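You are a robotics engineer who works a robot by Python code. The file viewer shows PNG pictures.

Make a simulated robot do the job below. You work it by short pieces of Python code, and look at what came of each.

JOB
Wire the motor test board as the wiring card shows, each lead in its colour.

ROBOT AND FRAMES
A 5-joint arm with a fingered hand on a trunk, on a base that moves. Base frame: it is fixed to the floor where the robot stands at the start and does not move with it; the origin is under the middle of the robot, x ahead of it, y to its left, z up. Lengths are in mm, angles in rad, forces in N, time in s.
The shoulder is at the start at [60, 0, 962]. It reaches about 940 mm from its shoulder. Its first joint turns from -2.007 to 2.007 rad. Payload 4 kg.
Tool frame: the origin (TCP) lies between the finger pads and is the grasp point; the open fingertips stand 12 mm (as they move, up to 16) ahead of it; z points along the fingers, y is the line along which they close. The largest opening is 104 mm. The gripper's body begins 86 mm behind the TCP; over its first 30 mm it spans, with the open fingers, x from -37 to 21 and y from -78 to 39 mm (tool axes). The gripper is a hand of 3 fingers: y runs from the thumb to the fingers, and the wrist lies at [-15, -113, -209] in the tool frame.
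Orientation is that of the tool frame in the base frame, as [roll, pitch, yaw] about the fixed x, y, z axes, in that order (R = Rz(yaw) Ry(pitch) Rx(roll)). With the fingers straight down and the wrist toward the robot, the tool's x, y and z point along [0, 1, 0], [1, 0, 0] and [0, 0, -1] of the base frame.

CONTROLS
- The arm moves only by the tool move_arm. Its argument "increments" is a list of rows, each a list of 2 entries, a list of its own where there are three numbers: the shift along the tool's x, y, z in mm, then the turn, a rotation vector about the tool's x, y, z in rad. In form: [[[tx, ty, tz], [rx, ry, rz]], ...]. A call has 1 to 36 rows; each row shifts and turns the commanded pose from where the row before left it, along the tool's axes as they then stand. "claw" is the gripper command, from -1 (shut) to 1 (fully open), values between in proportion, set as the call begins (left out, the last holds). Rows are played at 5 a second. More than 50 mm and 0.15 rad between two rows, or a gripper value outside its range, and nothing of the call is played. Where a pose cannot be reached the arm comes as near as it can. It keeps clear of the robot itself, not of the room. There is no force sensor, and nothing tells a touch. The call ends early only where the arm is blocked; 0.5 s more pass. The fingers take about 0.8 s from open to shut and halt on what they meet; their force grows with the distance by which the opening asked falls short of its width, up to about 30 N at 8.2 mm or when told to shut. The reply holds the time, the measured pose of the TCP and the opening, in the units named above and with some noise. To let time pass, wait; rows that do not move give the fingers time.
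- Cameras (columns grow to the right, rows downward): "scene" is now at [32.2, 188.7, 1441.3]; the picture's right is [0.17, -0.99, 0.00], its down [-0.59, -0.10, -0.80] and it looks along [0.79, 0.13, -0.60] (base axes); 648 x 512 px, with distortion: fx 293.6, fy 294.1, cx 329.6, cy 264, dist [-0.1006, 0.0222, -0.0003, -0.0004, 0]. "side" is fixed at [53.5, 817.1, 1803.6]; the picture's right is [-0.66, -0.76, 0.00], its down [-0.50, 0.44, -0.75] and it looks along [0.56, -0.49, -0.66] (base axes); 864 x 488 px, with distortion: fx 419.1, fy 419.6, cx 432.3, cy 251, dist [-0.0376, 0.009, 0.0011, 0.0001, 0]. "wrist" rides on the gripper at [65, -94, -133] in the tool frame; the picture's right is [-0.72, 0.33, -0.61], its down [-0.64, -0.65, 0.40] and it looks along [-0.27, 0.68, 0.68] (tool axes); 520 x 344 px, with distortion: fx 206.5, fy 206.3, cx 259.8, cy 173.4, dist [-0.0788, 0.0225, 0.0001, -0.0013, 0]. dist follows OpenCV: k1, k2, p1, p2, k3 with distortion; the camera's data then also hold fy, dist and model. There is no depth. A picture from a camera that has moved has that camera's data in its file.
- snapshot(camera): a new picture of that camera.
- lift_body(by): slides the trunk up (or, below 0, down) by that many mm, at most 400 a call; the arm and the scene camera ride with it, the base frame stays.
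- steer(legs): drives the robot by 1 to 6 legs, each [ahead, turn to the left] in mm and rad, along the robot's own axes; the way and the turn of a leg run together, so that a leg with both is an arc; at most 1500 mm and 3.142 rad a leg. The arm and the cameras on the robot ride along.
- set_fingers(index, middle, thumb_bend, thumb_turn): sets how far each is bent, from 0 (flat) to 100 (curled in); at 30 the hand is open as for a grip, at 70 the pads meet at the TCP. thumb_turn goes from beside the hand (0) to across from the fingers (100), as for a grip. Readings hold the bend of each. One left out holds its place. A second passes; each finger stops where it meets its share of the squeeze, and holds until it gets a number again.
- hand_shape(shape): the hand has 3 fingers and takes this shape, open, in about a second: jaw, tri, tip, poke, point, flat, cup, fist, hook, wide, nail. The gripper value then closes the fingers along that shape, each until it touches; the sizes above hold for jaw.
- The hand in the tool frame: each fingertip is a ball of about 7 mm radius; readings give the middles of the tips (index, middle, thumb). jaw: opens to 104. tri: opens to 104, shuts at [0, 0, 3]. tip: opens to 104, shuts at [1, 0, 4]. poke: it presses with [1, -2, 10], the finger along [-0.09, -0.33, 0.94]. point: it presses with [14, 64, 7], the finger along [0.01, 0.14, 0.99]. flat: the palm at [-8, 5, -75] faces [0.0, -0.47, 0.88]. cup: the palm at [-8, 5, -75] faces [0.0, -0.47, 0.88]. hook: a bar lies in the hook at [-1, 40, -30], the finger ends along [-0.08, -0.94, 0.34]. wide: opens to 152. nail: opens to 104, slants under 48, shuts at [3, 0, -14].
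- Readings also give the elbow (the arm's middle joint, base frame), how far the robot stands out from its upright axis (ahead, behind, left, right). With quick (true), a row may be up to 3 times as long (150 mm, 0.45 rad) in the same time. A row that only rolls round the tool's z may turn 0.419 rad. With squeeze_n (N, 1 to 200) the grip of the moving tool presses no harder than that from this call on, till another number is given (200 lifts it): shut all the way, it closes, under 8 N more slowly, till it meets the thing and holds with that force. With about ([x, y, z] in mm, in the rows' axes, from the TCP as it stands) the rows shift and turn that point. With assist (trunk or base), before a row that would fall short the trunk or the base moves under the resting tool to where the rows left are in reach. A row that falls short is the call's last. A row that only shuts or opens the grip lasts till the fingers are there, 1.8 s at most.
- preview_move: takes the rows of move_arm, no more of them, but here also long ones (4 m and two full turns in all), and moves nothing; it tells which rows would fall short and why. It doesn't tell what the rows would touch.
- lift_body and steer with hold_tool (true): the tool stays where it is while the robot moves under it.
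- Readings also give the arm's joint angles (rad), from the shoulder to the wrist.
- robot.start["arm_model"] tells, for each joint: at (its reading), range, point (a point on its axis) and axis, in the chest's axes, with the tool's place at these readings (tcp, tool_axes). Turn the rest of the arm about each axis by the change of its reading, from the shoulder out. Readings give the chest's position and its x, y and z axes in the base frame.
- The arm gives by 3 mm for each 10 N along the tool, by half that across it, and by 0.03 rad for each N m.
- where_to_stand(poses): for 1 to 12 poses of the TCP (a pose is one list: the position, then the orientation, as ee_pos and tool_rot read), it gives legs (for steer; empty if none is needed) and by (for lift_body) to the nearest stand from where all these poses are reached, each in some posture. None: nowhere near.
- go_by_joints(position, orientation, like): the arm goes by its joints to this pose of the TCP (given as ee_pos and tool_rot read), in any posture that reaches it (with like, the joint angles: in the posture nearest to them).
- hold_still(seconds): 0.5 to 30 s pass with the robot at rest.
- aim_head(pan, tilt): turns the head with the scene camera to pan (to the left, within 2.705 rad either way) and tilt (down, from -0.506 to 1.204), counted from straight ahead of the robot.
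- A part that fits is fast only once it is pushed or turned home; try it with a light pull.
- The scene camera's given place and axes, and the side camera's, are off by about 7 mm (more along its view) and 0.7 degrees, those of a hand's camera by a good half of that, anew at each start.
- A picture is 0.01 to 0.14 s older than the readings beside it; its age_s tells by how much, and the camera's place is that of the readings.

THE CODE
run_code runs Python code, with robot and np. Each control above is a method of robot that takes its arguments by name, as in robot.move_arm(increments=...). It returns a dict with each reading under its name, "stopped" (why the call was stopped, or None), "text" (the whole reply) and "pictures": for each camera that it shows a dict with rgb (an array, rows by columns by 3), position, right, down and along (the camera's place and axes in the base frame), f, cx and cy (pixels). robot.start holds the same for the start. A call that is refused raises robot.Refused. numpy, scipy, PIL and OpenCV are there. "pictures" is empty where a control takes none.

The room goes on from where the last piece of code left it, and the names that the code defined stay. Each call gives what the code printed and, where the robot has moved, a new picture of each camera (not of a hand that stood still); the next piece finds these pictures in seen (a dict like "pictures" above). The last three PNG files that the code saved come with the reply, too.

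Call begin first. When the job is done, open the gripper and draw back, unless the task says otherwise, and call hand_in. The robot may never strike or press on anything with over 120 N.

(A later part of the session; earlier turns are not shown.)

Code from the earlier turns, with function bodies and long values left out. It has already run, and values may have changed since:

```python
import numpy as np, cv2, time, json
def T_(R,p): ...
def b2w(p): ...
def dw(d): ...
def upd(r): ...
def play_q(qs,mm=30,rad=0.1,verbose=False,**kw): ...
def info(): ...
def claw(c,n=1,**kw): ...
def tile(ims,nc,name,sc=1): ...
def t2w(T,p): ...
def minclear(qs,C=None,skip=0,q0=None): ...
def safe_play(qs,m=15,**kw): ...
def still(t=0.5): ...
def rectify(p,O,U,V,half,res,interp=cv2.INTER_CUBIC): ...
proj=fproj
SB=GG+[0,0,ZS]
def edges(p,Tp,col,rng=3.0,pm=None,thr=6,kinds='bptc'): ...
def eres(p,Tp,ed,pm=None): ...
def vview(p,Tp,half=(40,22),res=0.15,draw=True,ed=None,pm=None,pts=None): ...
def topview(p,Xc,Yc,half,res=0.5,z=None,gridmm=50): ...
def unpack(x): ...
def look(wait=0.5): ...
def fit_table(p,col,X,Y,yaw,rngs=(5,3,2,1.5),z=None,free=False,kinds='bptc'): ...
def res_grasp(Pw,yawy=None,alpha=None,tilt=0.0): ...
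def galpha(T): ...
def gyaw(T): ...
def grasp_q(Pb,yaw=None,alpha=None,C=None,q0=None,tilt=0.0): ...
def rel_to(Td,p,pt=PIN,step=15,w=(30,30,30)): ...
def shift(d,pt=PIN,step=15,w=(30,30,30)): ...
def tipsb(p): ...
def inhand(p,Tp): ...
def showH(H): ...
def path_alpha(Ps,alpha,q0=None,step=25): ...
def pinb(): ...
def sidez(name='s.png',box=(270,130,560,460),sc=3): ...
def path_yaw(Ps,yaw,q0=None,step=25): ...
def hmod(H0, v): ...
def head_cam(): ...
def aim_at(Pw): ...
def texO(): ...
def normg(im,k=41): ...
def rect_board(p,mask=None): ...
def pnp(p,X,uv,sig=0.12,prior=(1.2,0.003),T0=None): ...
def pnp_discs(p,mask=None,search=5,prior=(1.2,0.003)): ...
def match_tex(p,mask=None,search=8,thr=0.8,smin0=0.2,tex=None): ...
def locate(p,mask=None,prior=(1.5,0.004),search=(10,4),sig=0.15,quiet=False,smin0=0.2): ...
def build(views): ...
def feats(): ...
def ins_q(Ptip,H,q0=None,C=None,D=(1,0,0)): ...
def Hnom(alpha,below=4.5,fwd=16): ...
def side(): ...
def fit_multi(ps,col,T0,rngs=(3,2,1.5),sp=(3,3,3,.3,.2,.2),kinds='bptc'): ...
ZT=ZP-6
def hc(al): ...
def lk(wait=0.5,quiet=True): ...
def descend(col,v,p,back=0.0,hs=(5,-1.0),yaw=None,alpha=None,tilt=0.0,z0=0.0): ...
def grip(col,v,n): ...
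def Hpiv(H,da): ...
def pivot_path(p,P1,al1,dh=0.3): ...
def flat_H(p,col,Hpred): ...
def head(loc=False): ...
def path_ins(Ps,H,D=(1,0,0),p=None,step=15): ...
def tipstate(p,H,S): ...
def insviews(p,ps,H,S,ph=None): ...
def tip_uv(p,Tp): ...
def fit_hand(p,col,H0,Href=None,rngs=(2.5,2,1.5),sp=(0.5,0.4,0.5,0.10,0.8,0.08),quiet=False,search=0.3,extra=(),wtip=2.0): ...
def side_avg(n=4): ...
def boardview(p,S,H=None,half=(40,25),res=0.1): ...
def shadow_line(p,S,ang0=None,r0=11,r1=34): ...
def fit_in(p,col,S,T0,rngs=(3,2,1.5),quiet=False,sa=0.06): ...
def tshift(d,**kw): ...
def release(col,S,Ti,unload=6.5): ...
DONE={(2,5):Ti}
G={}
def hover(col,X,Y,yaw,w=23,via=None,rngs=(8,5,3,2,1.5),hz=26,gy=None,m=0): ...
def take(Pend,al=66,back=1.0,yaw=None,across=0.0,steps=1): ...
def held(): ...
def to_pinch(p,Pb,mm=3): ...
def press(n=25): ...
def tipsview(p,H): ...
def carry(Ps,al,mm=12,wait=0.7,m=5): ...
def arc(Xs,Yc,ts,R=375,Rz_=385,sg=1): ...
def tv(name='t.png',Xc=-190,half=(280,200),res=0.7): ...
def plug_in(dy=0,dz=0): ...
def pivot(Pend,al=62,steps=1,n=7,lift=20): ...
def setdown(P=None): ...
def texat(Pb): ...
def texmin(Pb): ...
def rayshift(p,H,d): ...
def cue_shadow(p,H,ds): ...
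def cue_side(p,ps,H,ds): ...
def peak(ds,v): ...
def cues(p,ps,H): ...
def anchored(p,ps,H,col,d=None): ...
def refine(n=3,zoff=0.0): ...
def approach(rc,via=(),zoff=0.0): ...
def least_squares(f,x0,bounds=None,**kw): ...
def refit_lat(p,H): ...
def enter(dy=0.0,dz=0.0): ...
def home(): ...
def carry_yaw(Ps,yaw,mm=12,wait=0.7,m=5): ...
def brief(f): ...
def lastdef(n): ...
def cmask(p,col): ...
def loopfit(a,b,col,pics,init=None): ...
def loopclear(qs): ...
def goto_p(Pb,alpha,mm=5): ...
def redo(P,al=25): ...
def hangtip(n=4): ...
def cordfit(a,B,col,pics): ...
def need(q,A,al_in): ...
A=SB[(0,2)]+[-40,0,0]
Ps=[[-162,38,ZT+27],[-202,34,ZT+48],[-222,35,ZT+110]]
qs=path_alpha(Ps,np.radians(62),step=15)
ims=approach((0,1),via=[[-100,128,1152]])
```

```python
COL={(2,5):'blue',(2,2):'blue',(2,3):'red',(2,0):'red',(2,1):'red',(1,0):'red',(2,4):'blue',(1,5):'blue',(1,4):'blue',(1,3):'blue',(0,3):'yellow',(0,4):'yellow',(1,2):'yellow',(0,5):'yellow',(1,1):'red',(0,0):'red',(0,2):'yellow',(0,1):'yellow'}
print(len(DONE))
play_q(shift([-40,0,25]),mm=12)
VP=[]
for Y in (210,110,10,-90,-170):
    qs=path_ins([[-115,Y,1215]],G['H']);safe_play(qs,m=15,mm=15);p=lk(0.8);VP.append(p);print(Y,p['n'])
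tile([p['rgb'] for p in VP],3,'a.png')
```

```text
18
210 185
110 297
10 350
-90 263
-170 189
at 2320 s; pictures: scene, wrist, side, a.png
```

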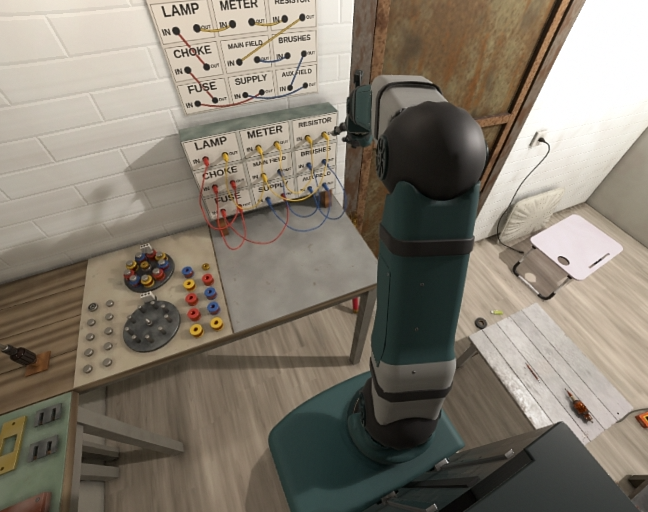

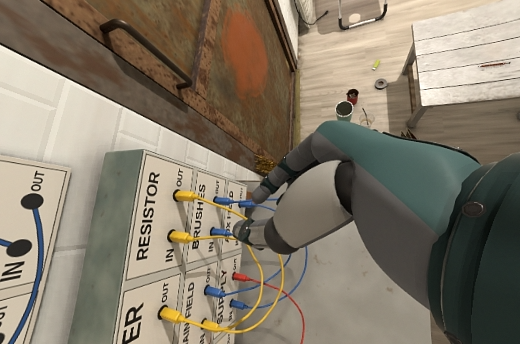

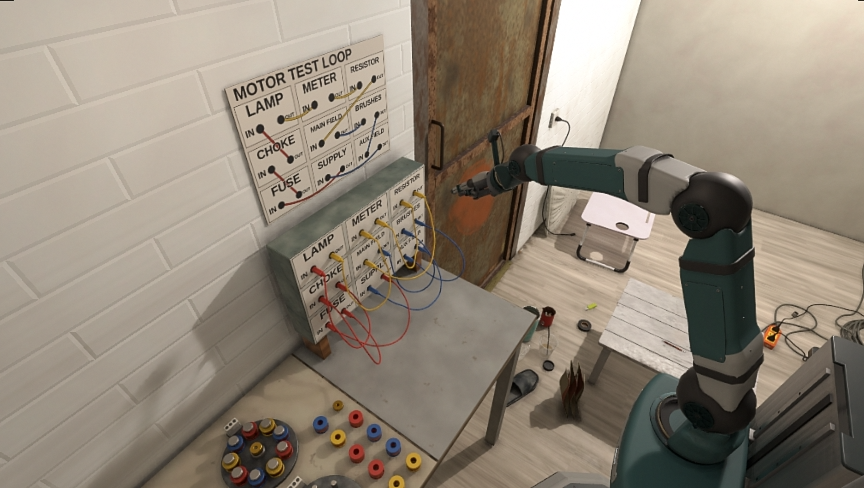

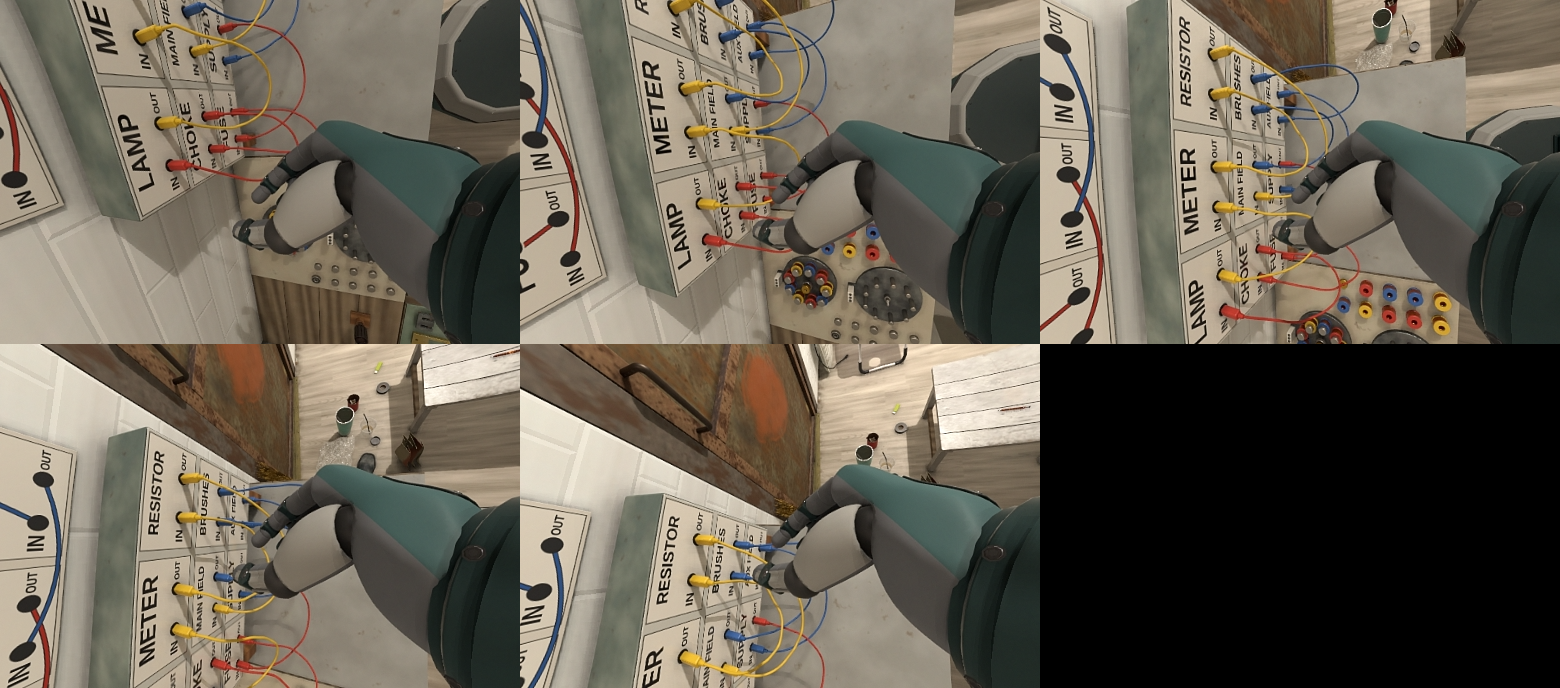

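```python
ims=[]
for rc in sorted(COL):
    res=[]
    for p in VP:
        T0=DONE[rc]@T_(np.eye(3),[-3,0,0]);u=proj(p,t2w(T0,[[-15,0,0]]))[0]
        if not(15<u[0]<505 and 15<u[1]<329): continue
        try:
            vv,Ti=fit_in(p,COL[rc],SB[rc],T0,rngs=(3,2,1.5,1.2),quiet=True,sa=0.02)
            ed=edges(p,Ti,COL[rc],1.2,kinds='b');n=int((abs(eres(p,Ti,ed))<0.4).sum())
            res.append((n,vv[0],p,Ti))
        except Exception as e: pass
    res.sort(key=lambda x:-x[0]);print(rc,COL[rc],[(n,round(float(g),1)) for n,g,_,_ in res[:3]])
    ims.append(vview(res[0][2],DONE[rc],half=(36,18),res=0.27))
tile(ims,6,'a.png')
```

```text
(0, 0) red [(58, 0.5), (56, 0.4), (51, 0.3)]
(0, 1) yellow [(57, 0.8), (53, 0.6), (50, 0.5)]
(0, 2) yellow [(57, 0.8), (55, 0.4), (54, 0.4)]
(0, 3) yellow [(57, 0.4), (56, 1.1), (54, 1.0)]
(0, 4) yellow [(56, 0.8), (55, 0.4), (55, 0.6)]
(0, 5) yellow [(56, 0.4), (54, -0.1), (54, 0.3)]
(1, 0) red [(60, 0.9), (57, 0.6), (50, -0.2)]
(1, 1) red [(60, 1.0), (58, 0.8), (57, 1.5)]
(1, 2) yellow [(59, 0.9), (59, 1.1), (58, 0.4)]
(1, 3) blue [(58, 0.8), (52, -0.3), (49, 0.1)]
(1, 4) blue [(55, 0.2), (51, 0.5), (31, 0.2)]
(1, 5) blue [(54, 0.1), (39, 2.9), (35, 0.1)]
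(2, 0) red [(60, 0.9), (53, 2.1), (37, -0.4)]
(2, 1) red [(59, 1.3), (54, 1.0), (38, 0.7)]
(2, 2) blue [(59, 0.3), (57, 0.5), (40, 1.9)]
(2, 3) red [(63, 1.1), (59, 0.5), (47, 0.7)]
(2, 4) blue [(60, 0.8), (33, 0.8), (29, -0.2)]
(2, 5) blue [(55, 0.8), (42, 0.5), (40, -0.0)]
at 2320 s; pictures: a.png
```

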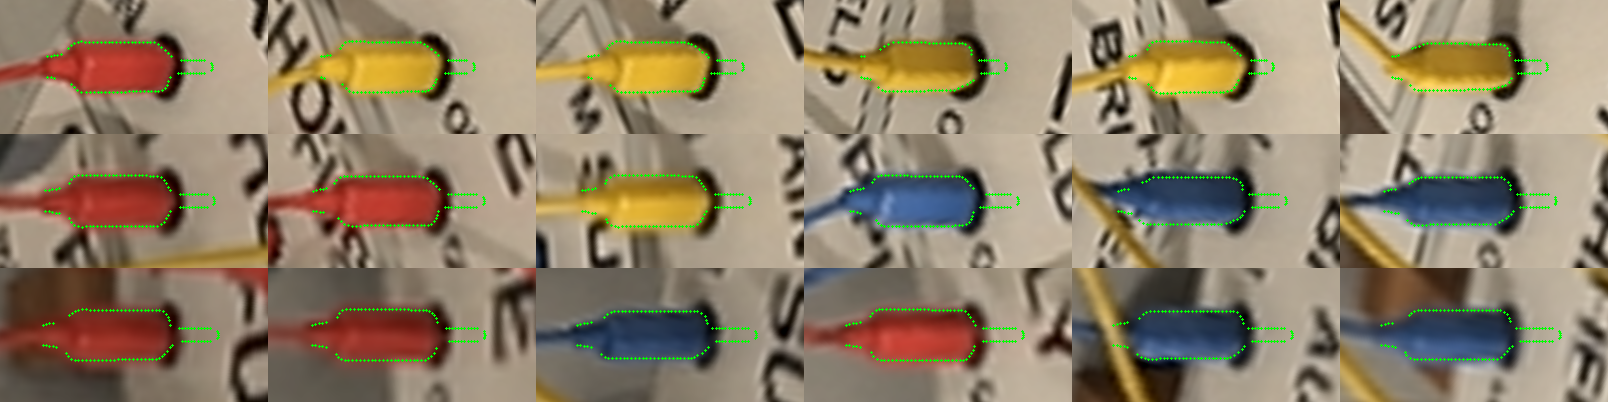

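```python
qs=path_alpha([[-220,-150,1230],[-330,-170,1150]],np.radians(20));print(minclear(qs));safe_play(qs,m=20,mm=18)
claw(1,squeeze_n=10);still(1)
upd(robot.aim_head(pan=-0.4,tilt=0.45));still(1)
ph=head();ps=side_avg(3)
card,_=rectify(ph,b2w([82,0,1430]),dw([0,-1,0]),dw([0,0,-1]),(290,220),0.75)
brd,_=rectify(ph,b2w([-20,0,1030]),dw([0,-1,0]),dw([0,0,-1]),(290,220),0.75)
tile([card,brd],2,'a.png');sidez()
info()
```

```text
{'board': (152.8, 'idx'), 'wall': (237.7, 'th'), 'table': (318.1, 'idx'), 'spools': (514.9, 'th'), 'feet': (328.7, 'idx')}
t 2332.4 TCP(b) [-329.532 -169.163 1154.5  ] x [0.719 0.604 0.343] y [ 0.642 -0.766  0.003] z [ 0.265  0.218 -0.939] w 98.9
   q [0.485, 0.012, 2.112, 0.291, 0.545] chest(b) [-856.217   15.496 1160.5  ] head(b) deg 2.33 tips [[-0.4, 58.8, 2.0], [-9.2, -3.3, -46.9], [0.0, -59.4, 1.7]]
at 2332 s; pictures: scene, wrist, side, a.png, s.png
```

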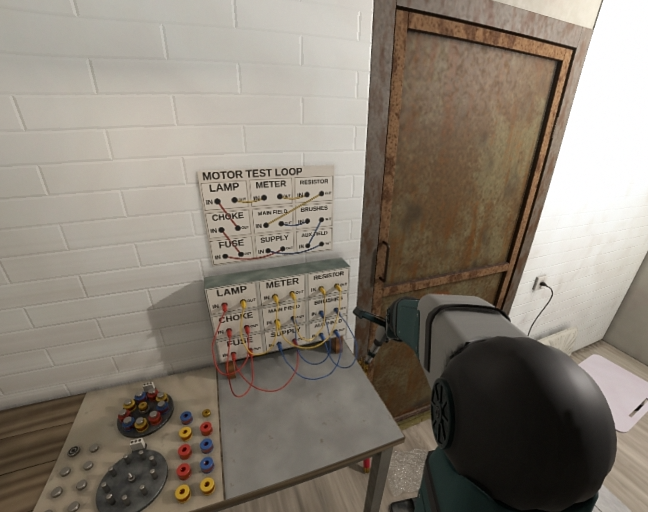

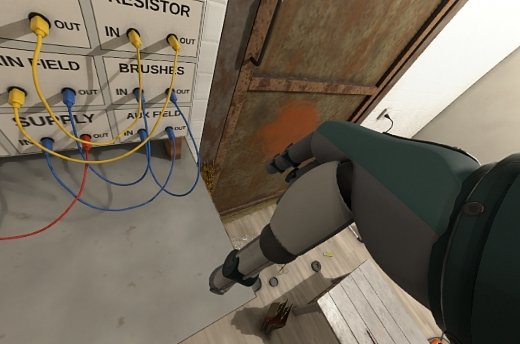

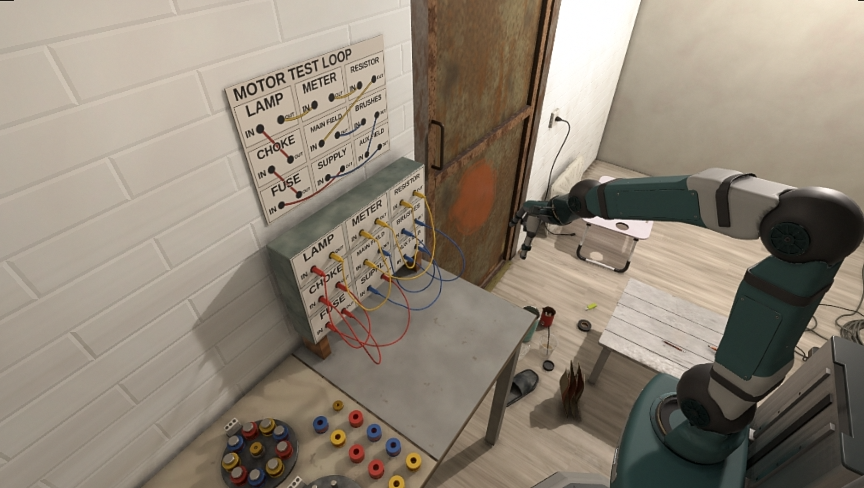

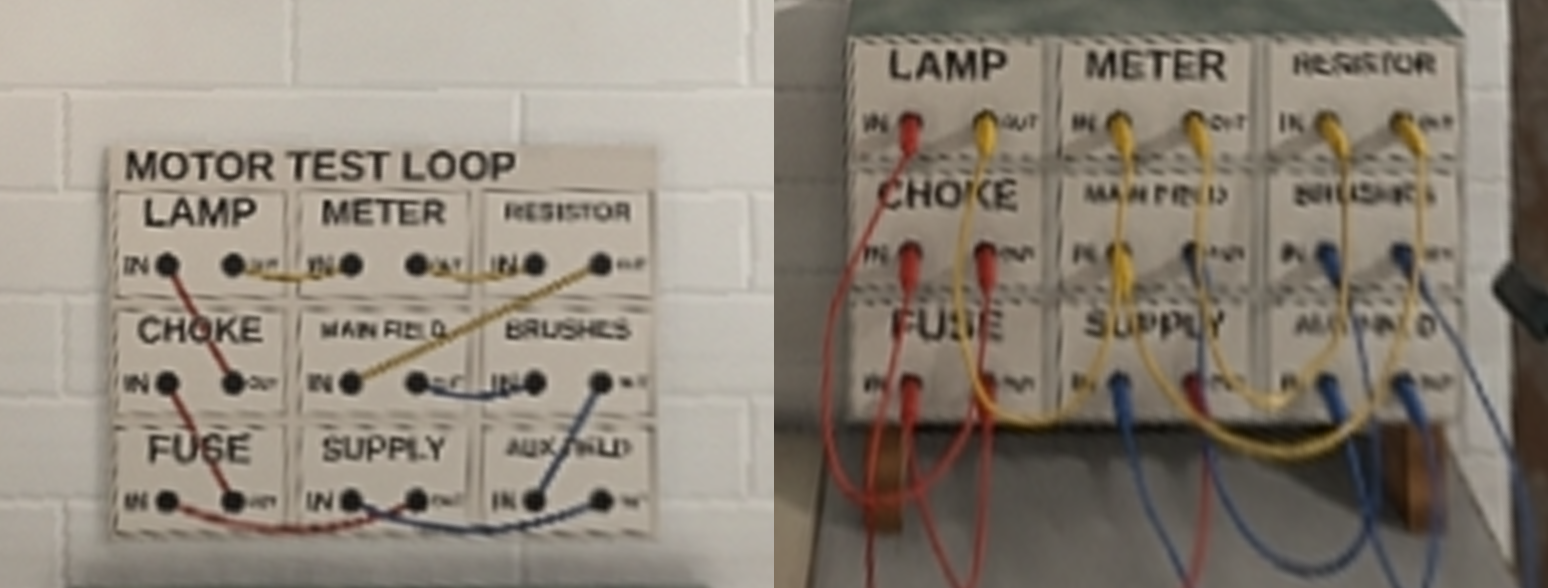

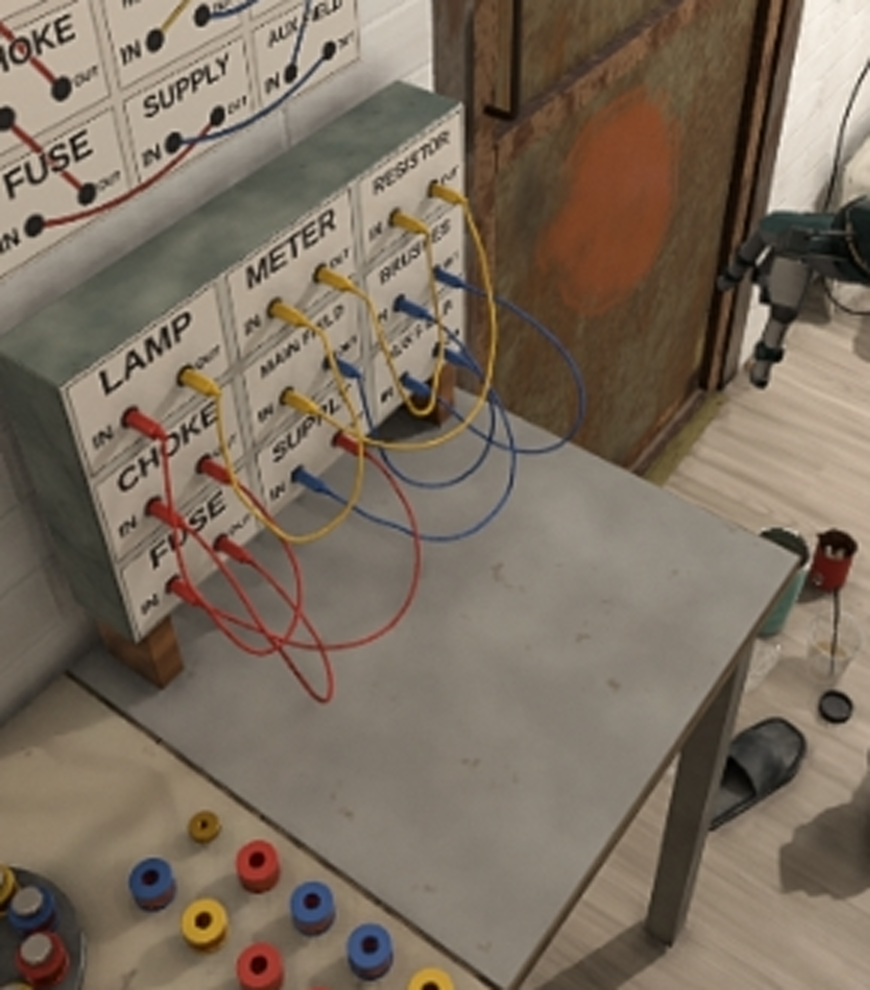

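Request:
hand_in()

```text
Handed in.
```

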